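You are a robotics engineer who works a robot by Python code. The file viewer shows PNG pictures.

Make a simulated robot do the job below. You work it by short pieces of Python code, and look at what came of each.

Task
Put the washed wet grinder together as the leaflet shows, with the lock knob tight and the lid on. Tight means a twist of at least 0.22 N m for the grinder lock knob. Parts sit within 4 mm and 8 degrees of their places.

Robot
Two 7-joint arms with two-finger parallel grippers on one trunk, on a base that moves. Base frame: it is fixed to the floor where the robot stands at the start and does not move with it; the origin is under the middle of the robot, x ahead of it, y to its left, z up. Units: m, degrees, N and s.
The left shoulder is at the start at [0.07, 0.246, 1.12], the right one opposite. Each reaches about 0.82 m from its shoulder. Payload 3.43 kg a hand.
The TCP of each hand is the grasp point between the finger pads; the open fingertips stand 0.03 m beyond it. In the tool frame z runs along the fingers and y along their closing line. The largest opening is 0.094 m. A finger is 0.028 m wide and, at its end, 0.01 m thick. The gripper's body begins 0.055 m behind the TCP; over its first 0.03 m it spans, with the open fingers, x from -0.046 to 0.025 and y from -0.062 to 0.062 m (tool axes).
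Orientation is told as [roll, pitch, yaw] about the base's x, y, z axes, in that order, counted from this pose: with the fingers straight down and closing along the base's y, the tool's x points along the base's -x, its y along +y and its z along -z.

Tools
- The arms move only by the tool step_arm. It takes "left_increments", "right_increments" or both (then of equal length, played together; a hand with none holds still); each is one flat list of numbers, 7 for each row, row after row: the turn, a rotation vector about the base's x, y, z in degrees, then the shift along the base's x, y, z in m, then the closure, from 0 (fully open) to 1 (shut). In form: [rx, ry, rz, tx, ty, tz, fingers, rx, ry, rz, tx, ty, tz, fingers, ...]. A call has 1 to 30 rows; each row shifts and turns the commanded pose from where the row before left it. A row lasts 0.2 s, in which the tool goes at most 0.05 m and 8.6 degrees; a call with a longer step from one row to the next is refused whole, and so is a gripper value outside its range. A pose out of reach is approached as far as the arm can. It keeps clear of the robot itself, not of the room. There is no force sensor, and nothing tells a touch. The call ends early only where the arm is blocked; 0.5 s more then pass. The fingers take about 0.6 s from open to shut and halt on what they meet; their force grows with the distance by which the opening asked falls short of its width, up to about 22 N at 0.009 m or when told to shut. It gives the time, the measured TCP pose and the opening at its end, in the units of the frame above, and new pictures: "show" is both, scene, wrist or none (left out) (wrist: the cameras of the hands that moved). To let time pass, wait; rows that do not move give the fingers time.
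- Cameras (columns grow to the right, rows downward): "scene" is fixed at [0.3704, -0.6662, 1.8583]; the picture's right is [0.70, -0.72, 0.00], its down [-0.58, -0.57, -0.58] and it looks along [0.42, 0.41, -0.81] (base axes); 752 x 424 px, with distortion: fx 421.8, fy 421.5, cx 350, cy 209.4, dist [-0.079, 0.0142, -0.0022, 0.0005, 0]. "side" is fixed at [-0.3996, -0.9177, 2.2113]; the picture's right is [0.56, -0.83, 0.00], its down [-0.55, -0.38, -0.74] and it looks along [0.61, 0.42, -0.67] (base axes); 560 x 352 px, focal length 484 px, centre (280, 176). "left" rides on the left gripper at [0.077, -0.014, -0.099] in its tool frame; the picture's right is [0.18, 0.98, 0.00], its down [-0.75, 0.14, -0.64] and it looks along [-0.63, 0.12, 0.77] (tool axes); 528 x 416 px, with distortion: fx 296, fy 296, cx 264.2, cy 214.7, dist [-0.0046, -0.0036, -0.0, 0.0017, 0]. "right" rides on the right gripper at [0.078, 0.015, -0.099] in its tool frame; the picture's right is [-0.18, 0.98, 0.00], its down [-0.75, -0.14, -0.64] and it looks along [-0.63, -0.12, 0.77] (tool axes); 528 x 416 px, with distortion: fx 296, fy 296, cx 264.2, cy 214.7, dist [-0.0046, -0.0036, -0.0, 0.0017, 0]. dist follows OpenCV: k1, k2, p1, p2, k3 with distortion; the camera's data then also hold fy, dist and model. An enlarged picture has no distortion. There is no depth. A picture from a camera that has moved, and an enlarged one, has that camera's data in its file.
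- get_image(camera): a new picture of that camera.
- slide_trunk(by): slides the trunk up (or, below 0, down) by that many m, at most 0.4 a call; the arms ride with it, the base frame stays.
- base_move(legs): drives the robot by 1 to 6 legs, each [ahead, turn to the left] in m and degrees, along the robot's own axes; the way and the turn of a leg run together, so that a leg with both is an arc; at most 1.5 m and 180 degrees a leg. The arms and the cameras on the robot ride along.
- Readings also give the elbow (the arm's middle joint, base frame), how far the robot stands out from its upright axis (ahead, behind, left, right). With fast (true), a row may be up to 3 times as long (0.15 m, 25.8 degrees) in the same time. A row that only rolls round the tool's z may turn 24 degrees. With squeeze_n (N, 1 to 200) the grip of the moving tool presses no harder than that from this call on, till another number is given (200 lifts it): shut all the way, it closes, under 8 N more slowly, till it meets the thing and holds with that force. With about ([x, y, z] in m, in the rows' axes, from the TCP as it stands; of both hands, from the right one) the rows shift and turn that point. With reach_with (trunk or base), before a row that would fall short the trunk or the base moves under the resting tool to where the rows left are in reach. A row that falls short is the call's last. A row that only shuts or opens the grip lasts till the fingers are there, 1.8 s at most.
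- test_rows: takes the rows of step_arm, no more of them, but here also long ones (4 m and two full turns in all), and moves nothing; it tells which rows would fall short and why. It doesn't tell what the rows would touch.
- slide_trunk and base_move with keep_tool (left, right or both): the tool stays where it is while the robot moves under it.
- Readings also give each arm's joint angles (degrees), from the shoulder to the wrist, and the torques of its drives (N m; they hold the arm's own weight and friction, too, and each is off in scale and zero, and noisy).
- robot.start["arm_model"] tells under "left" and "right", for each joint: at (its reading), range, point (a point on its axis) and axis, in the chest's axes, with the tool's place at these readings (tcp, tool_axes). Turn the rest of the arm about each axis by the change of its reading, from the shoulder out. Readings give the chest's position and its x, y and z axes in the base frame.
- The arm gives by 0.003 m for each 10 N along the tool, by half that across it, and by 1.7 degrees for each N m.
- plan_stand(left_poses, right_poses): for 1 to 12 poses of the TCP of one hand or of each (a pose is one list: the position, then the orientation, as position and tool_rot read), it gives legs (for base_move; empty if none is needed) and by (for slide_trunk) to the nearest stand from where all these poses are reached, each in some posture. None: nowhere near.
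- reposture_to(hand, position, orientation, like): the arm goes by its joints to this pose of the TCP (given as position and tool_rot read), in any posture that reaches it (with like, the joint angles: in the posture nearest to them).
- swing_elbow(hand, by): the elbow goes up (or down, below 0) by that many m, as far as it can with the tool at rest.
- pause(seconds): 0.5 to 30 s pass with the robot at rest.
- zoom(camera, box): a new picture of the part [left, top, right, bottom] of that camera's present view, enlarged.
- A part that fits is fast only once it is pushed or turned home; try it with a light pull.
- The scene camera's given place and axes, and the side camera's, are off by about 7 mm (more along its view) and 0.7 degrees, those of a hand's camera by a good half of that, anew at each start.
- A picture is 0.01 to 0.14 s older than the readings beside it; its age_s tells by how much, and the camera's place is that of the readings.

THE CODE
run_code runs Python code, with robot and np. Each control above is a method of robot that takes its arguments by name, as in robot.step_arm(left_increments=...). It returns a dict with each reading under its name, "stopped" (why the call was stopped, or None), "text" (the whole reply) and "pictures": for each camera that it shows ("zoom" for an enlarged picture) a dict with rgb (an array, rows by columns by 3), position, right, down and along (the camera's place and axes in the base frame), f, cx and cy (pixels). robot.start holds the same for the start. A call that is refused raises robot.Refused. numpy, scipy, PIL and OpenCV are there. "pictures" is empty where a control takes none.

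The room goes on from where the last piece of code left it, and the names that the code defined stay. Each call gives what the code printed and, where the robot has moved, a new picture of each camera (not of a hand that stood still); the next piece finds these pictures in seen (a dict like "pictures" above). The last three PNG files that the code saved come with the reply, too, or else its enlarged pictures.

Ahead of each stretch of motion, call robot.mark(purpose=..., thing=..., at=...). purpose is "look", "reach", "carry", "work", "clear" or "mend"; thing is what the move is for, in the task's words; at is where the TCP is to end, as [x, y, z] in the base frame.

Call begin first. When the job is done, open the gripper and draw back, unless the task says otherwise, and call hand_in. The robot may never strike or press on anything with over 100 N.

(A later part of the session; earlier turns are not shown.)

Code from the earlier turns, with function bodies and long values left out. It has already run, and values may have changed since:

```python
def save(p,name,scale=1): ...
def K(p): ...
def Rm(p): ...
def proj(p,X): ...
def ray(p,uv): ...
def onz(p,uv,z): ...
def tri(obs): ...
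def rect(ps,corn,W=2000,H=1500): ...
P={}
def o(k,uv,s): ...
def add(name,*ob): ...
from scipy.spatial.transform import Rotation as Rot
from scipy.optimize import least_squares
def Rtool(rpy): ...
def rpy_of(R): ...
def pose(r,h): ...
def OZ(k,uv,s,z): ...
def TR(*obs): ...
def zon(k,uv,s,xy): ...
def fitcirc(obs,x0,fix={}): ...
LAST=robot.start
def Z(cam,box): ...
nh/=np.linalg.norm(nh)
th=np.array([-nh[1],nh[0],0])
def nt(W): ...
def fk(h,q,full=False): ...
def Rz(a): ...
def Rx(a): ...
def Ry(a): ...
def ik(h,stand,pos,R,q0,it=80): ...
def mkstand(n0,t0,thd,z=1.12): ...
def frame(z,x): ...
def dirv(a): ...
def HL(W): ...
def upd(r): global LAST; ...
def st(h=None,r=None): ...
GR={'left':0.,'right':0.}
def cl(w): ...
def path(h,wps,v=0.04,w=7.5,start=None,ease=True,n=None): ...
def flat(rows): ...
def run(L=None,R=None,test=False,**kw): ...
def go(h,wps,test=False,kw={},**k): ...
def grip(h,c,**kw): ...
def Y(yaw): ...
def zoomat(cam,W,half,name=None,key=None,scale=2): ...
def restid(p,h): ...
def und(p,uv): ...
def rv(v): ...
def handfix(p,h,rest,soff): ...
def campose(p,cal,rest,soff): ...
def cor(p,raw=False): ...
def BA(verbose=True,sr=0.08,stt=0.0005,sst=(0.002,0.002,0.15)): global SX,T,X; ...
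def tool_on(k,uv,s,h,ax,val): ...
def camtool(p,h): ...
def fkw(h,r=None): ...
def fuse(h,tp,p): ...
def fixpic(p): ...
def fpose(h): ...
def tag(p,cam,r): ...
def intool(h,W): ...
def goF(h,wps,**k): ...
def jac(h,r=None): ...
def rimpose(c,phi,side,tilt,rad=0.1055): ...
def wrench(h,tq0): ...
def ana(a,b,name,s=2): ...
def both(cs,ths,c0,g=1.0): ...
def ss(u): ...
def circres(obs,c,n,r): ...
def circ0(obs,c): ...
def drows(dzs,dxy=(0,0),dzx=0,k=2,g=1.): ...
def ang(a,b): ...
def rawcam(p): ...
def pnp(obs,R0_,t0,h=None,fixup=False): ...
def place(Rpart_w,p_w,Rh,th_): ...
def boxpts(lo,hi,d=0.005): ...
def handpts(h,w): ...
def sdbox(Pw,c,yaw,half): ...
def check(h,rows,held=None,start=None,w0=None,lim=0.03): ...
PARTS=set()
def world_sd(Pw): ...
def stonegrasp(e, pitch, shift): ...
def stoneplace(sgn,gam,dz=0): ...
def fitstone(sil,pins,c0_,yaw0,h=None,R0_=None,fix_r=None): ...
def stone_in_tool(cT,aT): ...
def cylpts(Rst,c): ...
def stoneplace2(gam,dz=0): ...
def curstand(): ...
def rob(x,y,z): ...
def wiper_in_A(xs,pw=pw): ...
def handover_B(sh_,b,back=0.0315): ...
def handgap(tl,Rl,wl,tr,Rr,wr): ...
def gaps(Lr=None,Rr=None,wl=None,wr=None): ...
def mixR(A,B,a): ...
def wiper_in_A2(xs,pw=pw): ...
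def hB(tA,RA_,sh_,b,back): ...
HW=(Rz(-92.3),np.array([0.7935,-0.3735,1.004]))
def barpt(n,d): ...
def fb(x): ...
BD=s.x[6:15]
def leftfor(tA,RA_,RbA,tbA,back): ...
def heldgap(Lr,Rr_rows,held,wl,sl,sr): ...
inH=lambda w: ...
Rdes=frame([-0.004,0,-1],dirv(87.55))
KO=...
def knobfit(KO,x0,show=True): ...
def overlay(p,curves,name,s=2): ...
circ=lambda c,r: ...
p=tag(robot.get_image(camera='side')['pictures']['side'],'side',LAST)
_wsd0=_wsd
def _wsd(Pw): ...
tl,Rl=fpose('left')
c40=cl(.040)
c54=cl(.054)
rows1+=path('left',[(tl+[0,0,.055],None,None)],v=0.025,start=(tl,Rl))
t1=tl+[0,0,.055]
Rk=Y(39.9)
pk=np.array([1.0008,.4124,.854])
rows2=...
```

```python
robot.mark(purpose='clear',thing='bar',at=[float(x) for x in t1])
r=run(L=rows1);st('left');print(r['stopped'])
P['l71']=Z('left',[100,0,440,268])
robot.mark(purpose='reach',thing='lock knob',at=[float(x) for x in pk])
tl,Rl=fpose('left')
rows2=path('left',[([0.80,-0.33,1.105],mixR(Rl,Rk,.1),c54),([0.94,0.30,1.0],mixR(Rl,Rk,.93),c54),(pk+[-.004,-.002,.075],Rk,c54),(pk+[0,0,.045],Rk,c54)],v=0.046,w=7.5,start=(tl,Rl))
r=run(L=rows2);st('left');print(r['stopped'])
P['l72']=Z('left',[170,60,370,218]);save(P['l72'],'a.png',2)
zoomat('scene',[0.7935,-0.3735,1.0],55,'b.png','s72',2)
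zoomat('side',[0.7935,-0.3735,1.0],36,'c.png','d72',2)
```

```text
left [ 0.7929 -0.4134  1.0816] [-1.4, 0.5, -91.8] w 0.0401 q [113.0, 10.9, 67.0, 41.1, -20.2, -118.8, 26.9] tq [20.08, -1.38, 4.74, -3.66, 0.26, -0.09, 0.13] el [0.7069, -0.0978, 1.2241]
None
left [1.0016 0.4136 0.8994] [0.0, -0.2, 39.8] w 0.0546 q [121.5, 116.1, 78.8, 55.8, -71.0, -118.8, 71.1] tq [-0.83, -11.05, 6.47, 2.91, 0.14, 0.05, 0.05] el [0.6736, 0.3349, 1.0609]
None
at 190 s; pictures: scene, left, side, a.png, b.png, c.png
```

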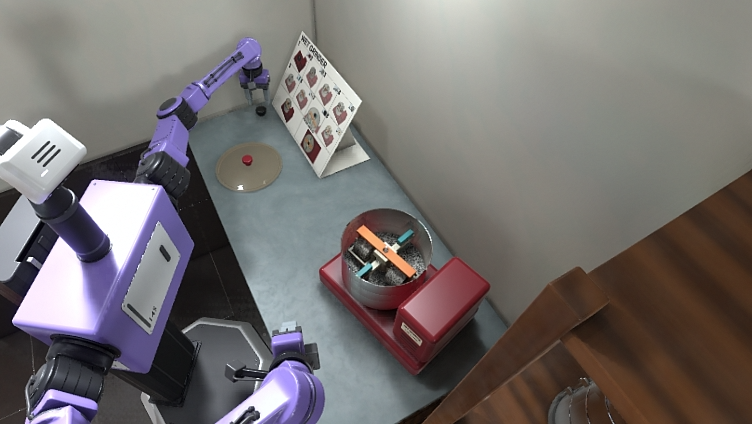

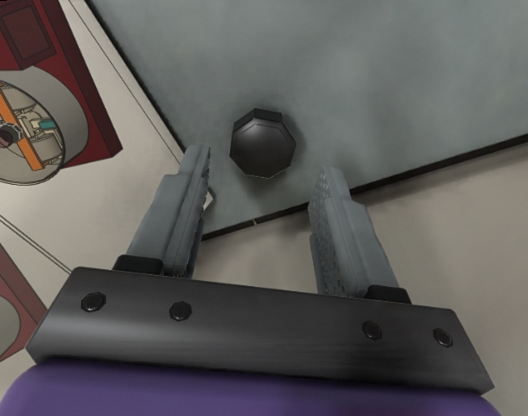

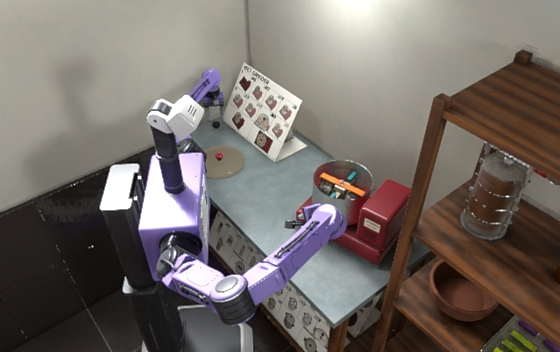

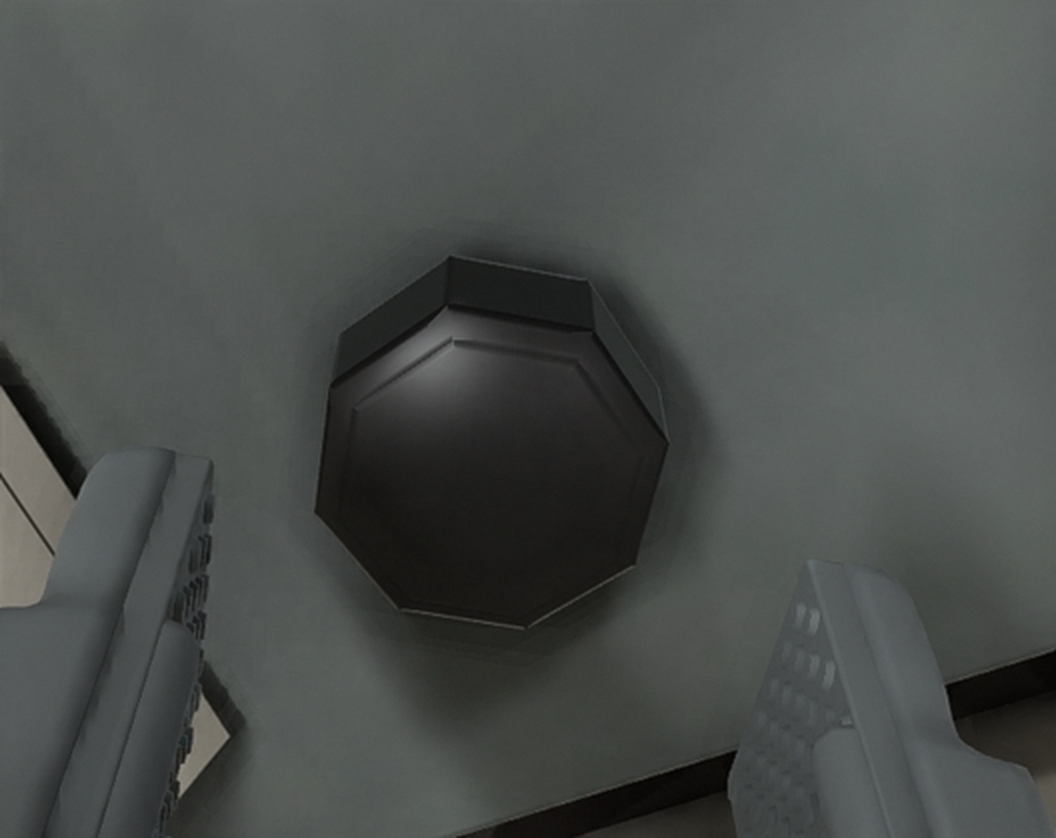

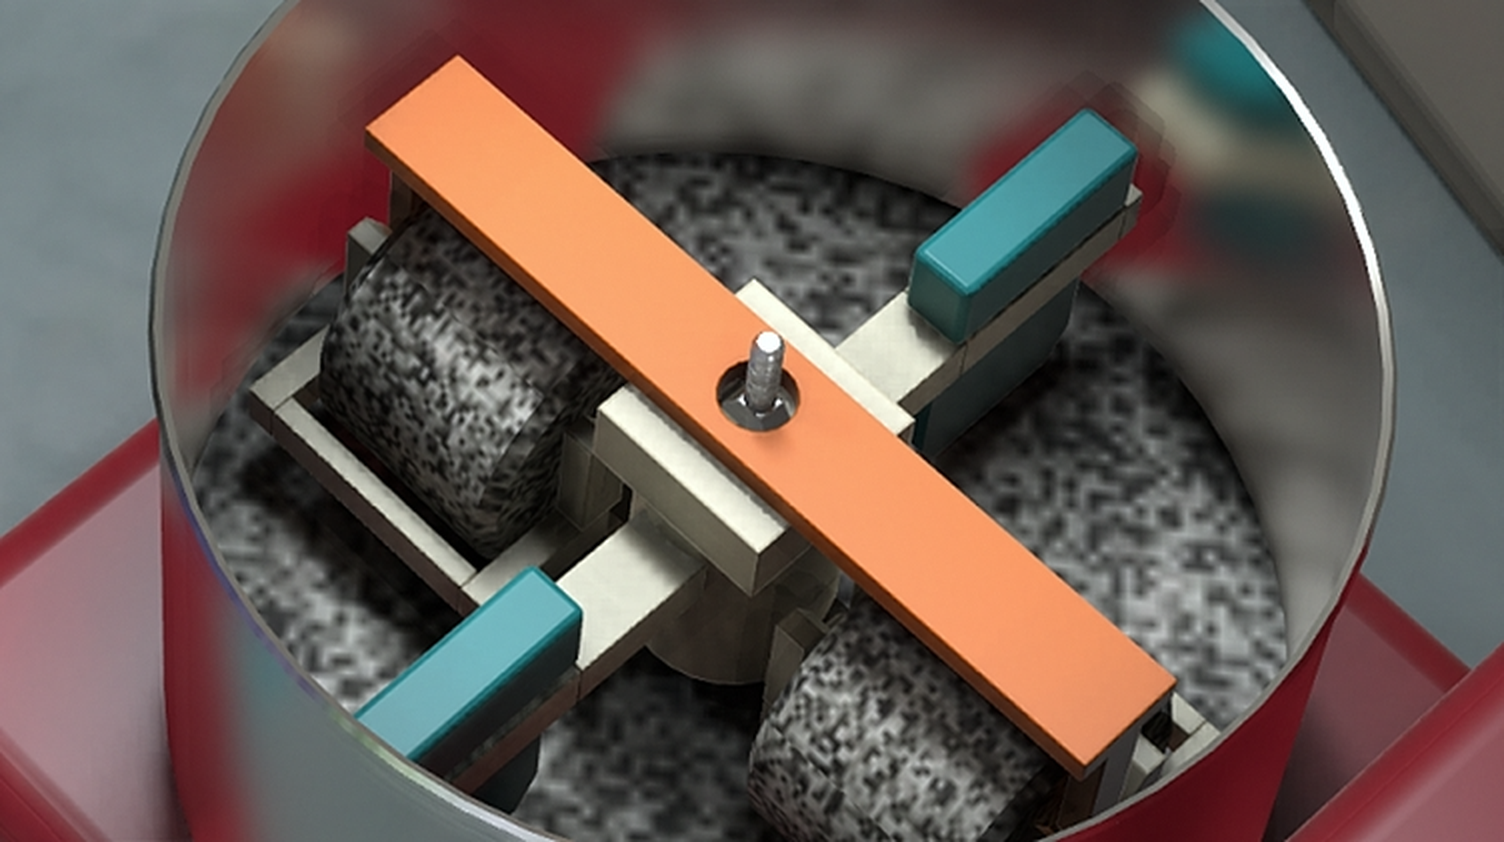

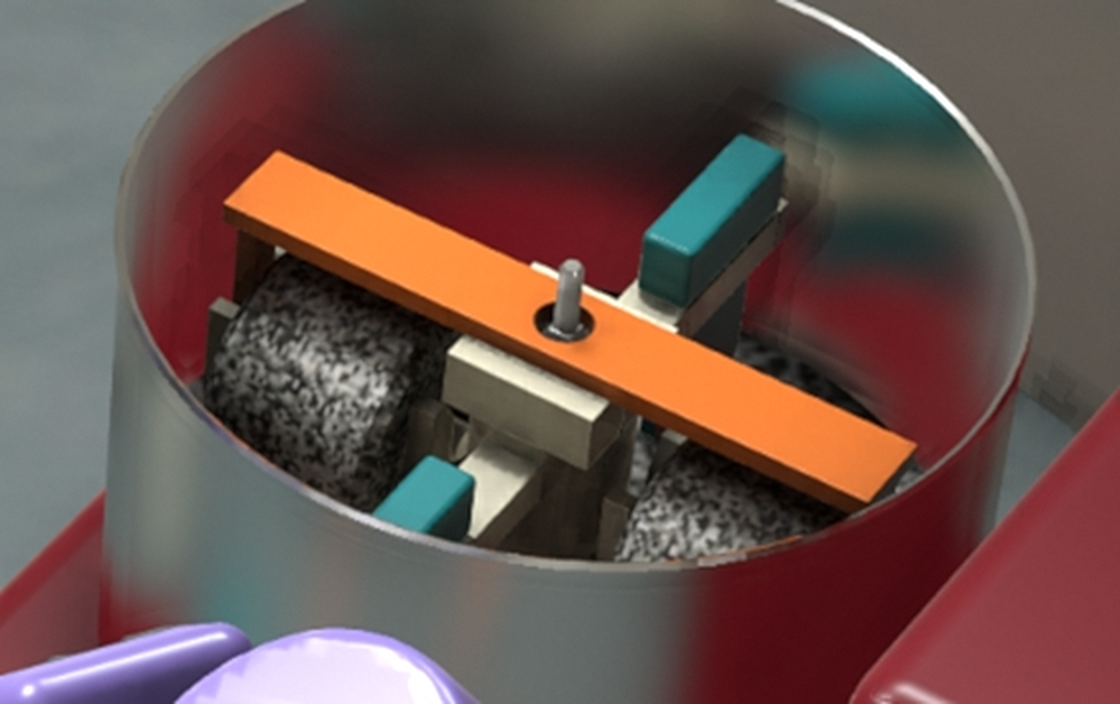

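```python
KO['l72']={'u':[(449,305),(593,331),(668,441),(636,565),(526,629),(399,609),(315,512),(331,386)],'l':[(450,255),(589,279),(341,334),(659,386)]}
kx=knobfit(KO,[1.0,.411,.019,.844,.830,.012,.820])
tl,Rl=fpose('left');zt=(tl[2]-kx[4])*1000
V=np.array([tool_on('l72',uv,2,'left',2,zt) for uv in KO['l72']['u']]);c=V.mean(0);print(c,np.linalg.norm(V-c,axis=1).round(1),(np.degrees(np.arctan2(V[:,1]-c[1],V[:,0]-c[0]))%45).round(1))
print(intool('left',[kx[0],kx[1],kx[4]]),tl,rpy_of(Rl))
obs=[(k,uv,2,barpt(n,BD)) for k,n,uv in [('s72','SO',(367,127)),('s72','SOb',(457,55)),('s72','NO',(1083,766)),('s72','NOb',(1176,683)),('s72','Nh',(758,396)),
('d72','SO',(225,205)),('d72','SOb',(277,151)),('d72','NO',(868,503)),('d72','NOb',(917,447)),('d72','Nh',(563,321))]]
Rw,tw=pnp(obs,Rdes,np.array([.7935,-.3735,1.01]));print(Rw.round(3),TR(o('s72',(768,342),2),o('d72',(572,264),2)))
```

```text
[ 1.001   0.4119 17.4413  0.0199  0.8431  0.8294  0.0124  0.8198] 1.22
[ 2.7001 -0.9479 56.2718] [19.8 19.8 19.8 19.9 20.  19.9 19.9 19.8] [22.7 22.2 21.6 22.7 22.4 22.  22.6 22.3]
[ 2.5361  0.1319 56.2631] [1.0029 0.4133 0.8993] [-0.0088 -0.2042 39.8075]
pnp res mm 0.6 rot [0.29 0.68 0.3 ] t [ 793.  -373.3 1010.2]
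[[ 0.038  0.999 -0.016]
 [ 0.999 -0.037  0.005]
 [ 0.004 -0.016 -1.   ]] (array([ 0.7929, -0.3737,  1.0292]), [1.2911417438666301e-05, 1.2911417438807103e-05])
at 190 s; pictures: none, as the robot has not moved
```

```python
dxy=(Rl@np.array([.0027,-.0009,0]))[:2]
rows=drows([-.010,-.015,-.011,-.006,-.003],dxy=dxy,g=c54)
check('left',rows,start=(tl,Rl))
r=run(L=rows);st('left');tl,Rl=fpose('left');print(r['stopped'],tl)
P['l73']=Z('left',[170,100,370,258]);save(P['l73'],'a.png',2)
```

```text
left clearance mm: {'leaflet': (14.4, 4), 'table': (6.7, 4)}
left [1.0003 0.412  0.8535] [0.0, -0.4, 39.8] w 0.0546 q [126.3, 118.1, 70.0, 55.2, -75.1, -110.4, 66.9] tq [-0.97, -13.16, 6.45, 2.32, 0.12, 0.09, 0.04] el [0.6728, 0.3318, 1.0497]
None [1.0005 0.4113 0.8539]
at 191 s; pictures: scene, left, side, a.png
```

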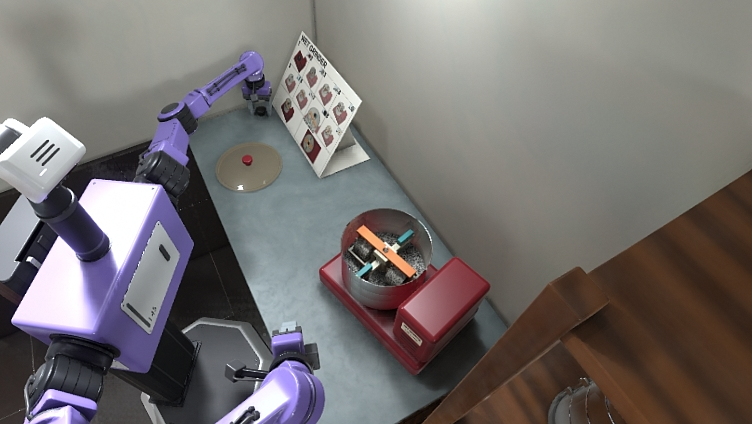

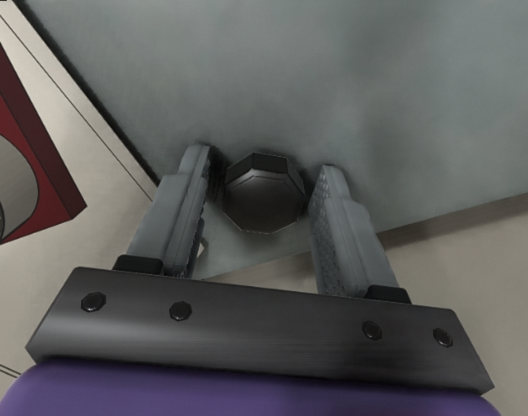

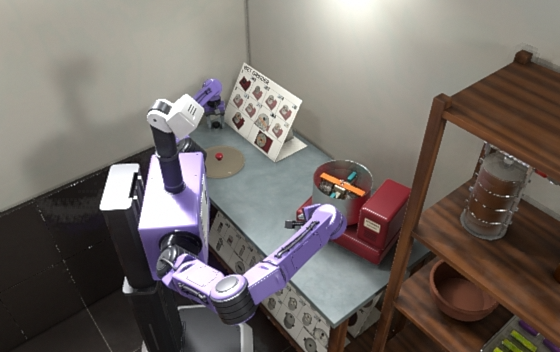

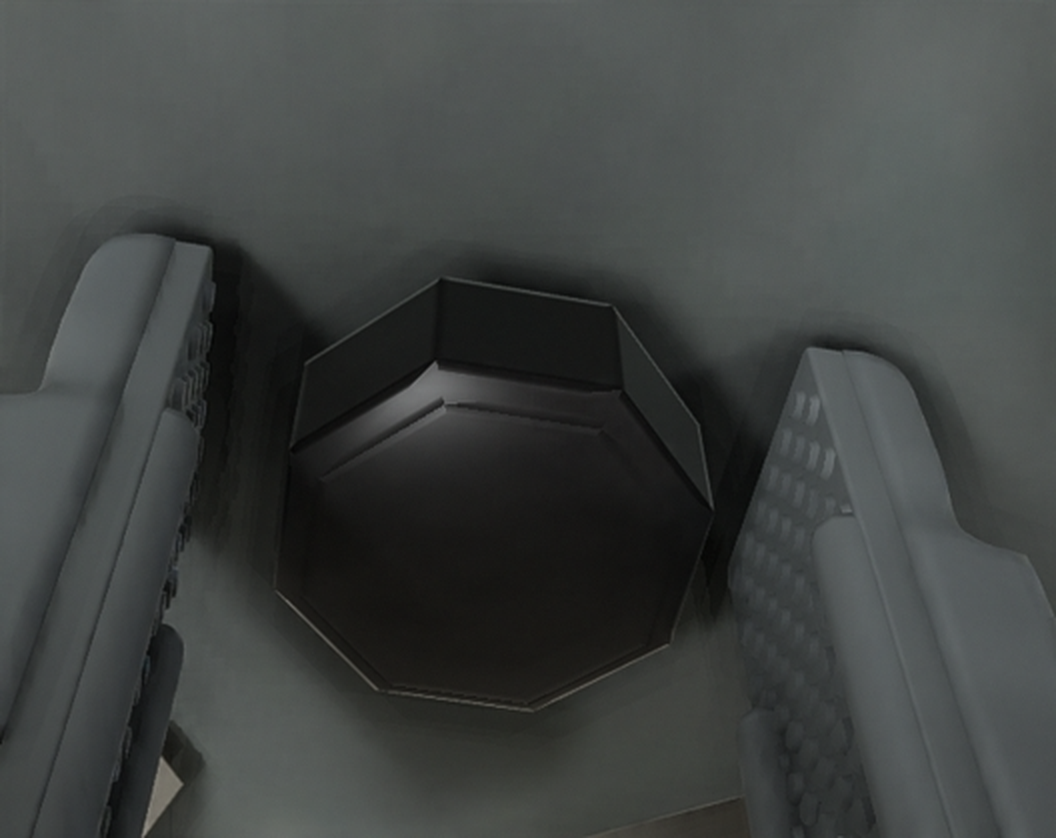

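```python
KV=[(438,361),(622,390),(712,512),(670,644),(533,711),(380,690),(275,590),(292,451)]
KL=[(442,277),(613,305),(700,424),(305,361)]
for zt in(10,10.8,11.6):
    V=np.array([tool_on('l73',uv,2,'left',2,zt) for uv in KV]);c=V.mean(0);print(c,np.linalg.norm(V-c,axis=1).mean().round(2),(np.degrees(np.arctan2(V[:,1]-c[1],V[:,0]-c[0]))%45).mean().round(1))
print((tl[2]-kx[4])*1000,intool('left',[kx[0],kx[1],kx[4]]))
```

```text
[-0.9866  0.0057 10.    ] 19.81 22.3
[-1.5948  0.1127 10.8   ] 19.95 22.3
[-2.2029  0.2198 11.6   ] 20.1 22.3
10.854186329106286 [-0.7155  0.1876 10.8594]
at 191 s; pictures: none, as the robot has not moved
```

```python
d=Rl@np.array([-.0011,0,0])
r=run(L=[[0,0,0,d[0],d[1],0,cl(.046)],[0,0,0,0,0,0,1.0]],squeeze_n=15);st('left')
P['l74']=Z('left',[170,100,370,258])
pfk=np.array([.7935,-.3735,1.045])
robot.mark(purpose='carry',thing='lock knob',at=[float(x) for x in pfk])
if .033<LAST['left_width']<.039:
    run(L=drows([.004,.007,.009]));st('left')
P['l75']=Z('left',[170,100,370,258]);ana('l74','l75','a.png');save(P['l75'],'b.png',2)
zoomat('scene',fpose('left')[0]+[0,0,-.02],18,'c.png','s75',2)
```

```text
left [1.0009 0.4114 0.8521] [0.0, -0.4, 39.8] w 0.0367 q [126.5, 117.7, 69.7, 54.6, -75.1, -110.2, 66.5] tq [-1.14, -13.12, 6.25, 2.09, 0.16, 0.11, 0.05] el [0.6715, 0.3296, 1.0498]
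left [0.999  0.4128 0.8731] [0.0, -0.4, 39.8] w 0.0367 q [124.1, 117.5, 73.6, 55.9, -73.4, -113.7, 68.7] tq [-1.97, -12.6, 6.88, 2.72, 0.25, -0.1, 0.12] el [0.6704, 0.3306, 1.0564]
at 193 s; pictures: scene, left, side, a.png, b.png, c.png
```

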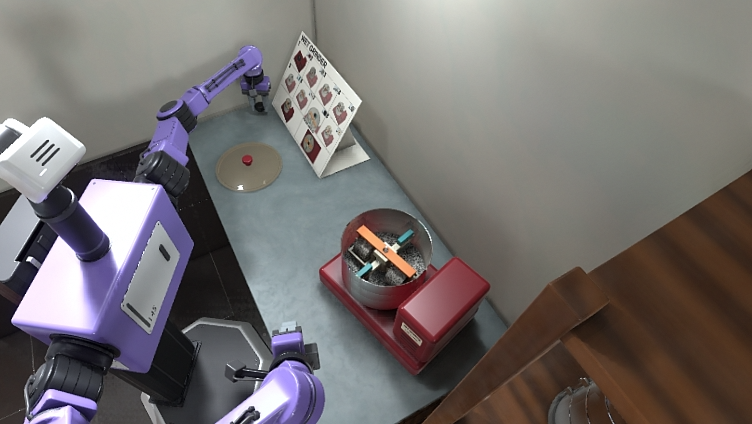

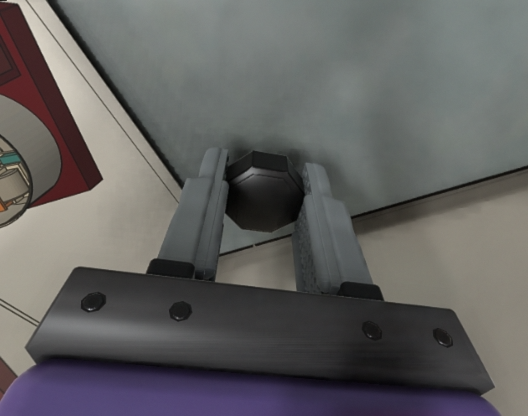

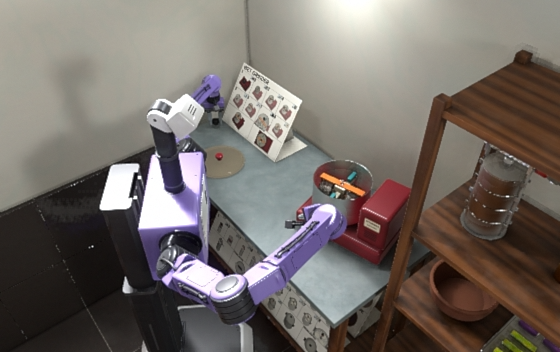

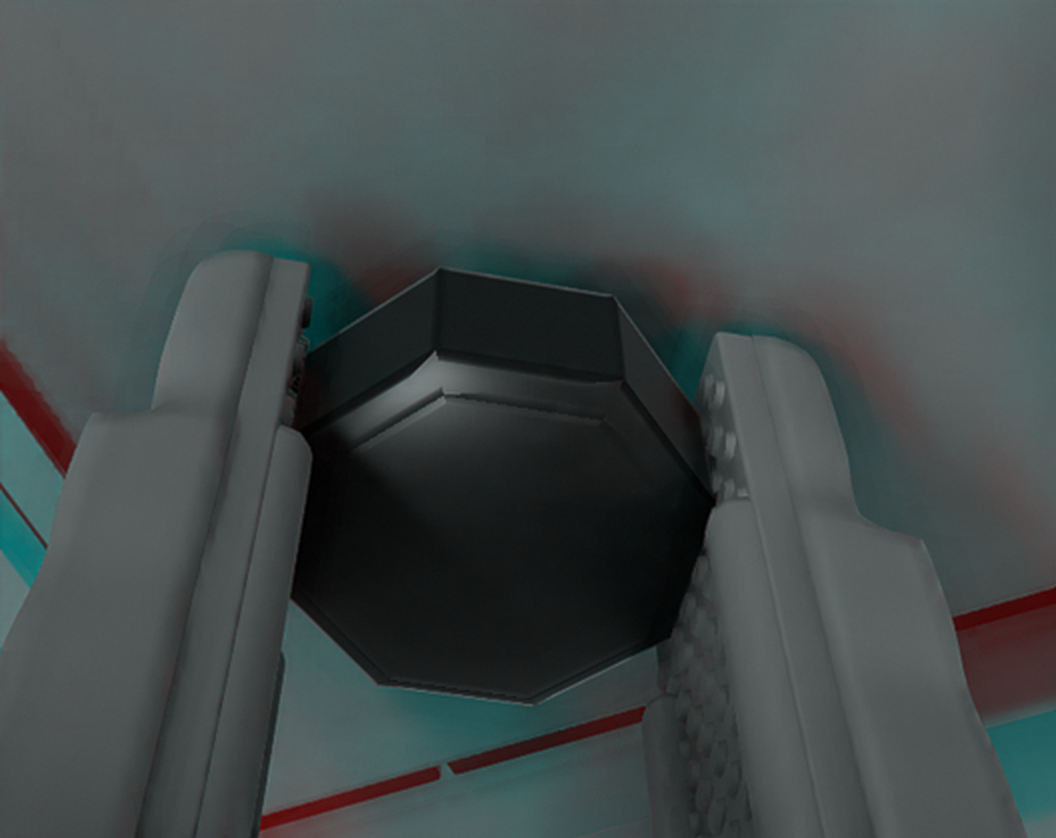

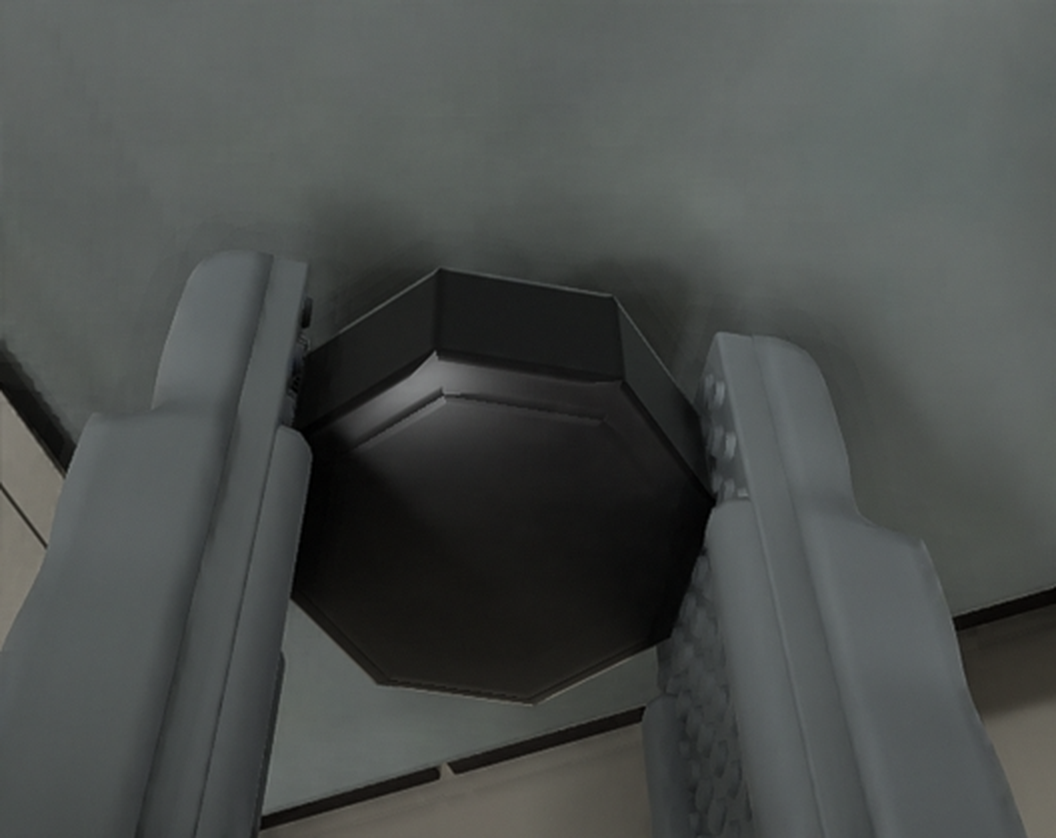

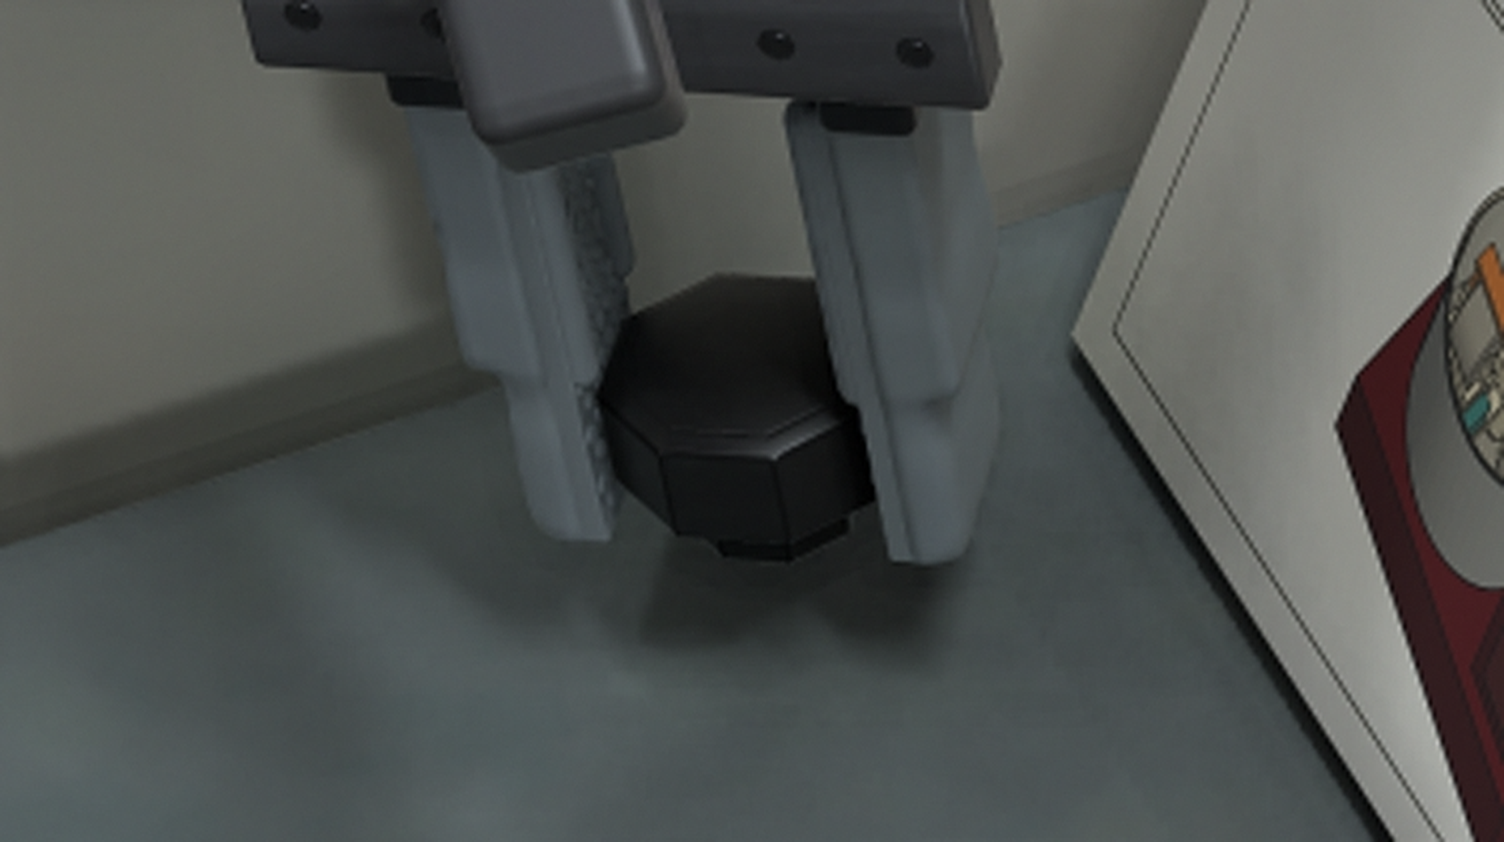

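```python
KV=[(438,352),(624,380),(715,501),(534,704),(380,684)]
print([tool_on('l75',uv,2,'left',2,9.8).round(1) for uv in KV])
tl,Rl=fpose('left');Rf=Y(50)
KN=boxpts((-.018,-.018,.007),(.018,.018,.024),.006);KN=np.vstack([KN,boxpts((-.011,-.011,.024),(.011,.011,.0335),.004)])
hv=np.array([.7935,-.3736,1.0705])
rows=path('left',[([0.975,0.385,0.94],None,None),([0.90,0.15,1.04],mixR(Rl,Rf,.3),None),([0.815,-0.22,1.10],mixR(Rl,Rf,.9),None),([.795,-.36,1.092],Rf,None),(hv,Rf,None)],v=0.042,start=(tl,Rl))
best=check('left',rows,held=KN,start=(tl,Rl),w0=.0367);rt=run(L=rows,test=True)
if 'every row' in rt['text'] and min(v[0] for v in best.values())>0.006:
    r=run(L=rows);st('left');print(r['stopped']);print([l for l in r['text'].split('\n') if 'allow' in l])
    P['l76']=Z('left',[170,100,370,258]);ana('l75','l76','d.png')
    P['l76w']=Z('left',[110,20,430,272]);save(P['l76w'],'a.png',2)
    zoomat('scene',[0.7935,-0.3735,1.035],18,'b.png','s76',2)
    zoomat('side',[0.7935,-0.3735,1.035],14,'c.png','d76',2)
```

```text
[array([18.3, -7.7,  9.8]), array([18.4,  7.5,  9.8]), array([ 8.1, 18. ,  9.8]), array([-18.2,   7.4,   9.8]), array([-18.3,  -7.5,   9.8])]
left clearance mm: {'held-table': (28.2, 0), 'held-drum': (28.8, 19), 'held-shaft': (9.0, 22), 'shaft': (18.8, 22), 'held-bar': (25.0, 22), 'bar': (28.5, 22)}
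23 rows: left hand would fall short: row 14, 15, 16, 17, 18, 19, 20, 21, 22 (row 14: joint 3, 7 at its end (1 is at the shoulder); short by 0.041 m and 1.0 degrees; another posture of the arm reaches the last pose; with reach_with the robot looks for a place from which the rows are in reach)
at 193 s; pictures: scene, side
```

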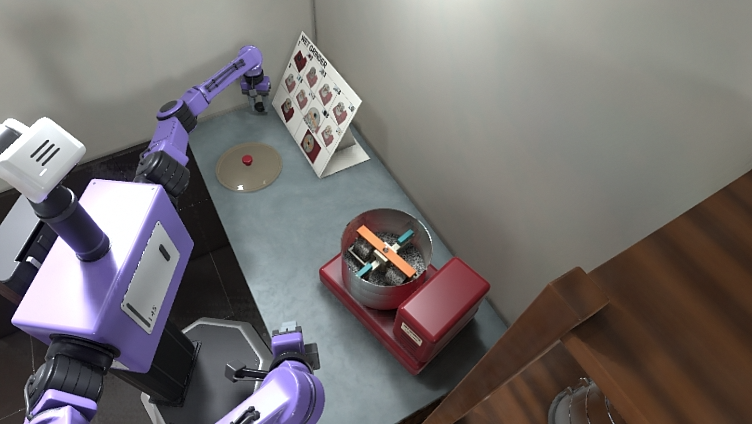

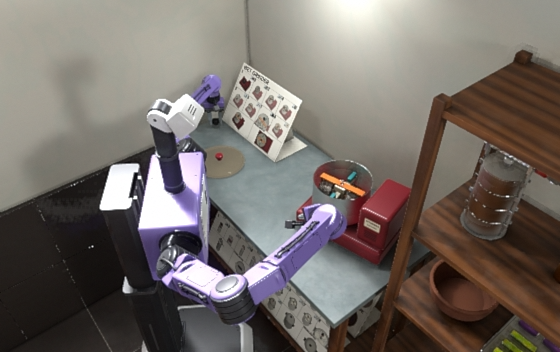

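```python
def tst(ym,yf,mid=([0.90,0.15,1.04],[0.815,-0.22,1.10]),extra=True):
    rows=path('left',[([0.975,0.385,0.94],Y(39.8+(ym-39.8)*.15),None),(mid[0],Y(39.8+(ym-39.8)*.7),None),(mid[1],Y(ym+(yf-ym)*.4),None),([.795,-.36,1.092],Y(yf-3),None),(hv,Y(yf),None)],v=0.042,start=(tl,Rl))
    print(ym,yf,end=' ');run(L=rows,test=True);return rows
for ym,yf in[(20,20),(0,20),(0,40),(-20,30),(-20,45),(-40,20)]: tst(ym,yf)
for ym,yf in[(30,40),(10,40),(0,45)]: tst(ym,yf,mid=([0.92,0.12,0.96],[0.84,-0.19,1.09]))
```

```text
20 20 23 rows: every row is in reach
0 20 23 rows: every row is in reach
0 40 23 rows: every row is in reach
-20 30 24 rows: every row is in reach
-20 45 25 rows: every row is in reach
-40 20 24 rows: every row is in reach
30 40 23 rows: every row is in reach
10 40 23 rows: every row is in reach
0 45 23 rows: every row is in reach
at 193 s; pictures: scene, side
```

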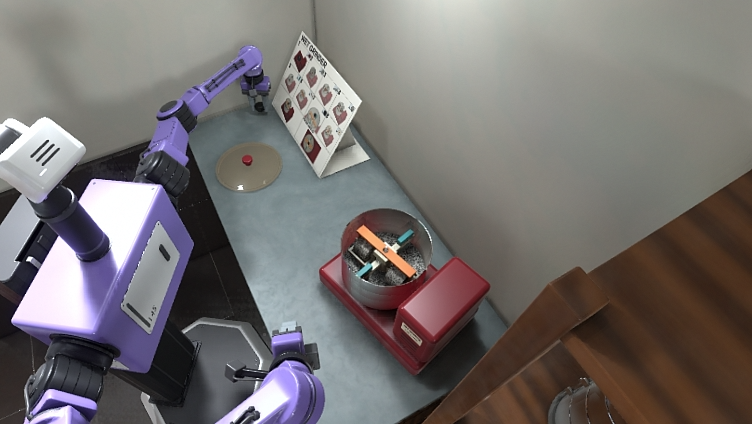

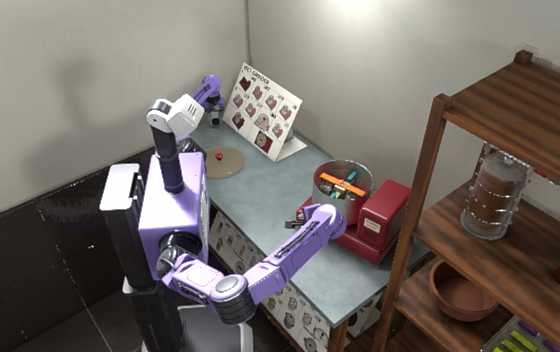

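```python
rows=tst(20,38,mid=([0.92,0.12,0.96],[0.835,-0.19,1.093]))
best=check('left',rows,held=KN,start=(tl,Rl),w0=.0367);rt=run(L=rows,test=True)
if 'every row' in rt['text'] and min(v[0] for v in best.values())>0.006:
    r=run(L=rows);st('left');print(r['stopped']);print([l for l in r['text'].split('\n') if 'allow' in l])
    P['l76']=Z('left',[170,100,370,258]);ana('l75','l76','d.png')
    P['l76w']=Z('left',[110,20,430,272]);save(P['l76w'],'a.png',2)
    zoomat('scene',[0.7935,-0.3735,1.035],18,'b.png','s76',2)
    zoomat('side',[0.7935,-0.3735,1.035],14,'c.png','d76',2)
```

```text
20 38 23 rows: every row is in reach
left clearance mm: {'held-table': (28.2, 0), 'drum': (28.4, 19), 'held-drum': (25.0, 19), 'held-shaft': (9.0, 22), 'shaft': (18.8, 22), 'held-bar': (25.0, 22), 'bar': (28.5, 22)}
23 rows: every row is in reach
left [ 0.7933 -0.3747  1.0724] [-0.1, -0.2, 37.8] w 0.0367 q [118.2, 22.2, 64.5, 61.4, -24.9, -111.2, 158.8] tq [17.89, -1.23, 6.65, -3.48, 0.11, 0.04, 0.03] el [0.737, -0.0435, 1.2387]
None
["left joints allow a turn about the tool's z of: [360.0, -50.0]"]
at 199 s; pictures: scene, left, side, a.png, b.png, c.png
```

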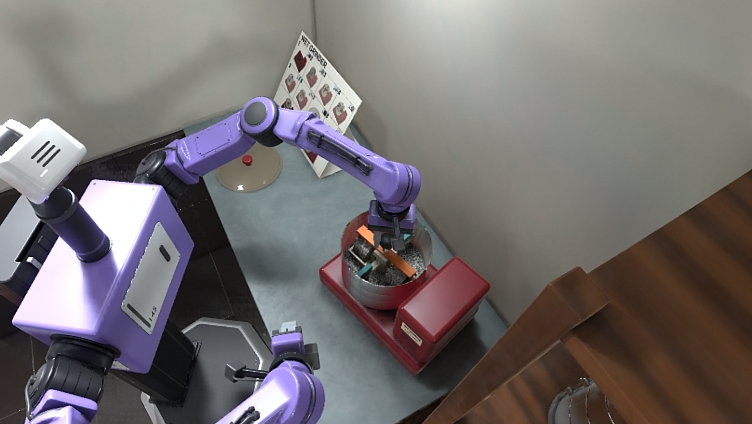

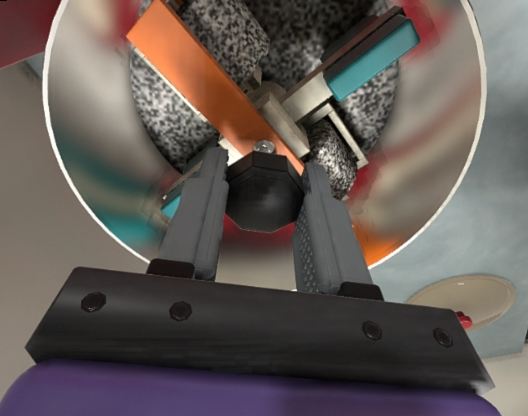

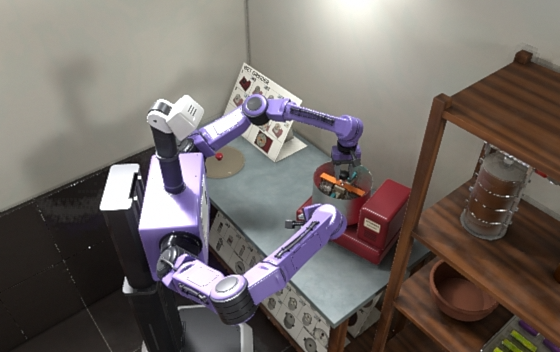

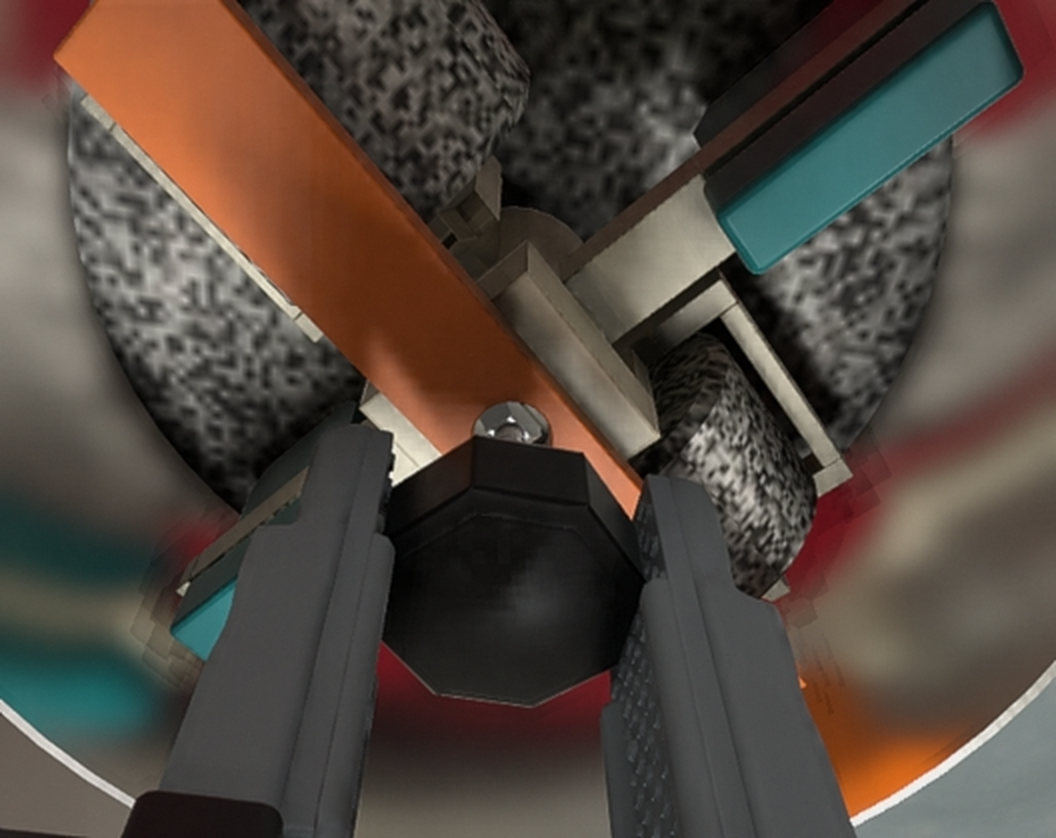

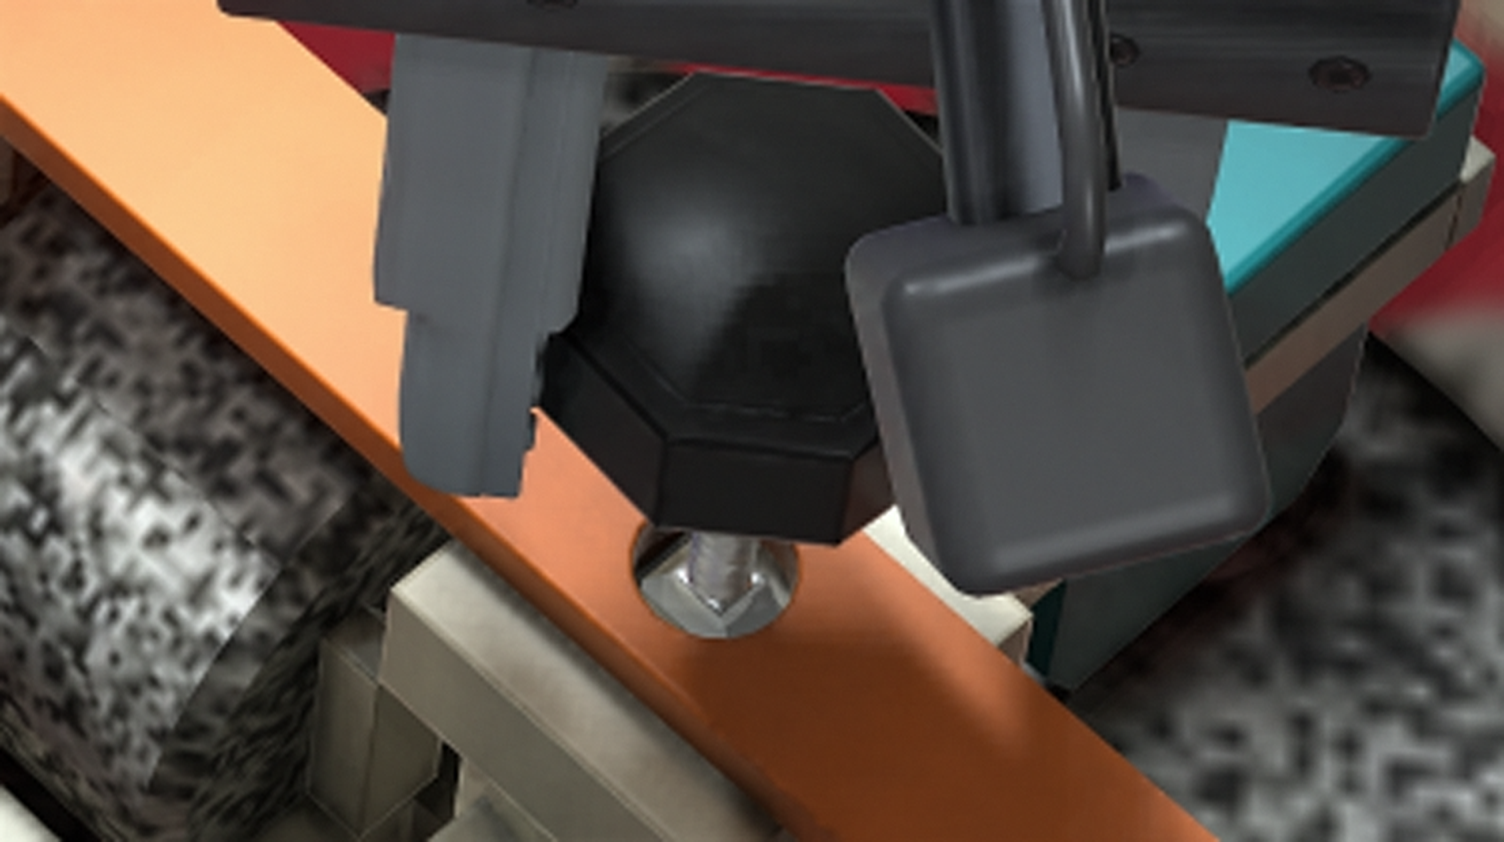

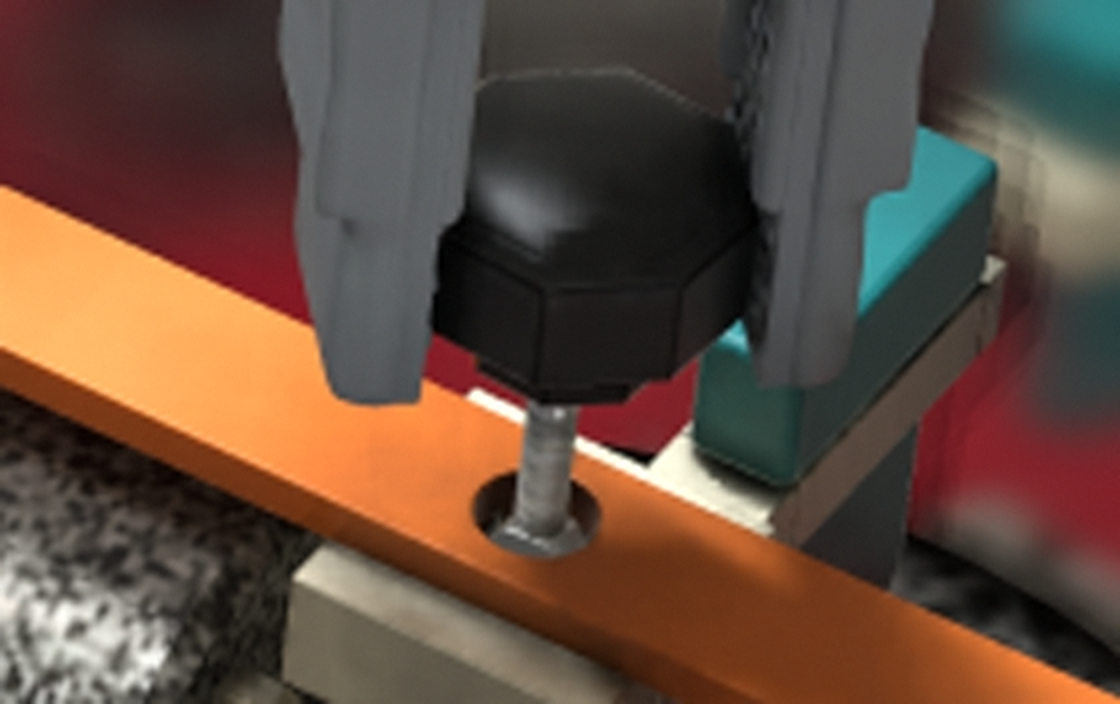

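```python
P['l76z']=Z('left',[235,125,295,172]);save(P['l76z'],'a.png',2)
tl,Rl=fpose('left');print(tl,rpy_of(Rl))
KO2={'s76':{'u':[(666,439),(850,458),(554,335),(690,71),(877,90)],'l':[(653,527),(837,546),(537,405)]},'d76':{'u':[(543,286),(681,287),(628,68),(492,79),(756,220)],'l':[(537,389),(672,377),(430,330)]}}
def kf(KO,x0):
    def f(x):
        r=[]
        for k,dd in KO.items():
            q=cor(P[k])
            for ring,L in dd.items():
                z=x[3]-(0 if ring=='u' else .0137)
                a=x[2]+np.arange(8)*np.pi/4;W=np.c_[x[0]+.01987*np.cos(a),x[1]+.01987*np.sin(a),np.full(8,z)];U=proj(q,W)
                for uv in L:
                    e=U-o(k,uv,2)[1];i=np.argmin((e**2).sum(1));r+=list(e[i]/q['f']*np.linalg.norm(W[i]-q['position'])*1000)
        return np.array(r)
    best=min((least_squares(f,np.r_[x0[:2],np.radians(ph),x0[2]],x_scale=.001,loss='soft_l1',f_scale=.3) for ph in(0,15,30)),key=lambda s:s.cost)
    x=best.x.copy();x[2]=np.degrees(x[2])%45;print('knob',x.round(4),np.abs(best.fun).max().round(2));return x
kk=kf(KO2,tl-[0,0,.01])
print('hole',TR(o('s76',(715,570),2),o('d76',(537,514),2)),OZ('s76',(715,570),2,1.010),OZ('d76',(537,514),2,1.010))
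print('foot',OZ('s76',(722,583),2,1.0085),OZ('d76',(541,524),2,1.0085))
obh=[('l76w',(528,276),2,(20,-20,0)),('l76w',(661,437),2,(-20,-20,0)),('l76w',(360,406),2,(20,20,0)),('s76',(393,588),2,(-20,-20,0)),('s76',(1033,616),2,(20,20,0)),('d76',(293,576),2,(-20,-20,0))]
Rh,thh=pnp(obh,Rz(-92.3),HW[1]);print(intool('left',thh))
```

```text
[ 0.7936 -0.3748  1.0717] [-0.0702 -0.2288 37.7778]
knob [ 0.7929 -0.3748 15.5581  1.0615] 1.29
hole (array([ 0.7926, -0.3736,  1.0105]), [1.828318928770175e-05, 1.828318928791168e-05]) [ 0.7929 -0.3735  1.01  ] [ 0.7931 -0.3734  1.01  ]
foot [ 0.7931 -0.3743  1.0085] [ 0.7934 -0.3739  1.0085]
pnp res mm 0.54 rot [-2.28  4.96  0.19] t [ 794.  -373.3 1003. ]
[-0.9277  1.0461 68.7351]
at 199 s; pictures: a.png
```

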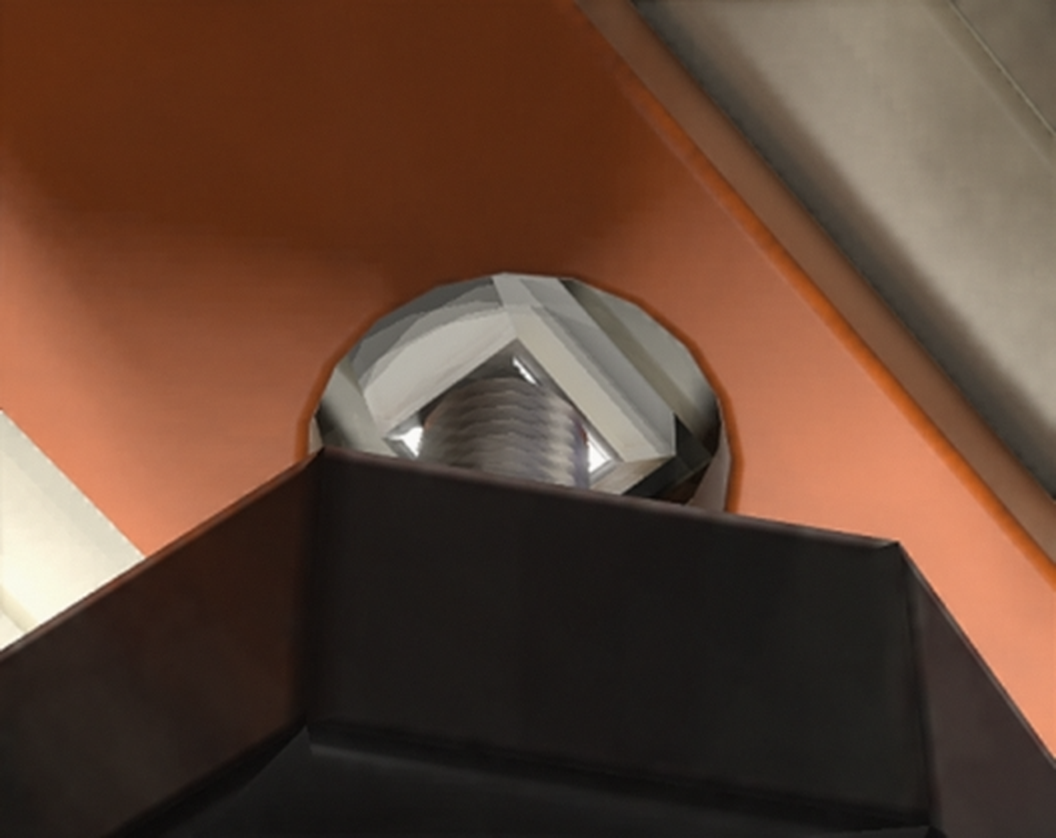

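```python
r=TR(o('l76z',(503,450),2),o('s76',(721,579),2),o('d76',(541,523),2));print(r,intool('left',r[0]))
for z in(1.008,1.009,1.010): print(z,tool_on('l76z',(503,450),2,'left',2,(tl[2]-z)*1000),tool_on('l76z',(383,438),2,'left',2,(tl[2]-z)*1000),tool_on('l76z',(623,462),2,'left',2,(tl[2]-z)*1000))
print('knob ring',tool_on('l76z',(322,447),2,'left',2,23.5),tool_on('l76z',(899,541),2,'left',2,23.5))
print(Rl.T@[0,0,-1])
```

```text
(array([ 0.7943, -0.3735,  1.0075]), [0.0003447758269598035, 0.00046355255645853604, 0.0001552473502627535]) [-1.1002  0.6772 64.2239]
1.008 [-1.1517  0.4207 63.7462] [-1.4535 -3.7268 63.7462] [-0.8489  4.5817 63.7462]
1.009 [-0.6409  0.3284 62.7462] [-0.9409 -3.7936 62.7462] [-0.34    4.4639 62.7462]
1.01 [-0.1302  0.2361 61.7462] [-0.4283 -3.8605 61.7462] [ 0.1689  4.3461 61.7462]
knob ring [18.6357 -7.9336 23.5   ] [18.7     7.4308 23.5   ]
[0.004  0.0012 1.    ]
at 199 s; pictures: none, as the robot has not moved
```

```python
rows=drows([-.003,-.004,-.0035,-.002],dxy=(.00035,.001))
rvv=np.degrees(Rot.from_matrix(Y(37.8)@Rl.T).as_rotvec());rows[0][:3]=list(rvv)
tq0=np.array(LAST['left_joint torques']);z0=tl[2]
r=run(L=rows);st('left');tl,Rl=fpose('left');print(r['stopped'],tl,rpy_of(Rl),wrench('left',tq0),'cmd z',z0-.0125)
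P['l77']=Z('left',[170,100,370,258]);ana('l75','l77','a.png')
zoomat('side',[0.7935,-0.3735,1.035],14,'c.png','d77',2)
```

```text
left [ 0.794  -0.3743  1.0589] [0.0, 0.2, 38.2] w 0.0367 q [117.5, 23.2, 63.9, 63.0, -26.3, -108.5, 158.3] tq [18.13, -1.3, 6.86, -3.4, 0.11, 0.12, 0.02] el [0.7406, -0.0434, 1.2366]
None [ 0.7949 -0.3737  1.0583] [-0.0446  0.2268 38.2699] (array([-0.3188,  0.0236,  0.4548]), np.float64(0.43366625713152757)) cmd z 1.059246170690991
at 200 s; pictures: scene, left, side, a.png, c.png
```

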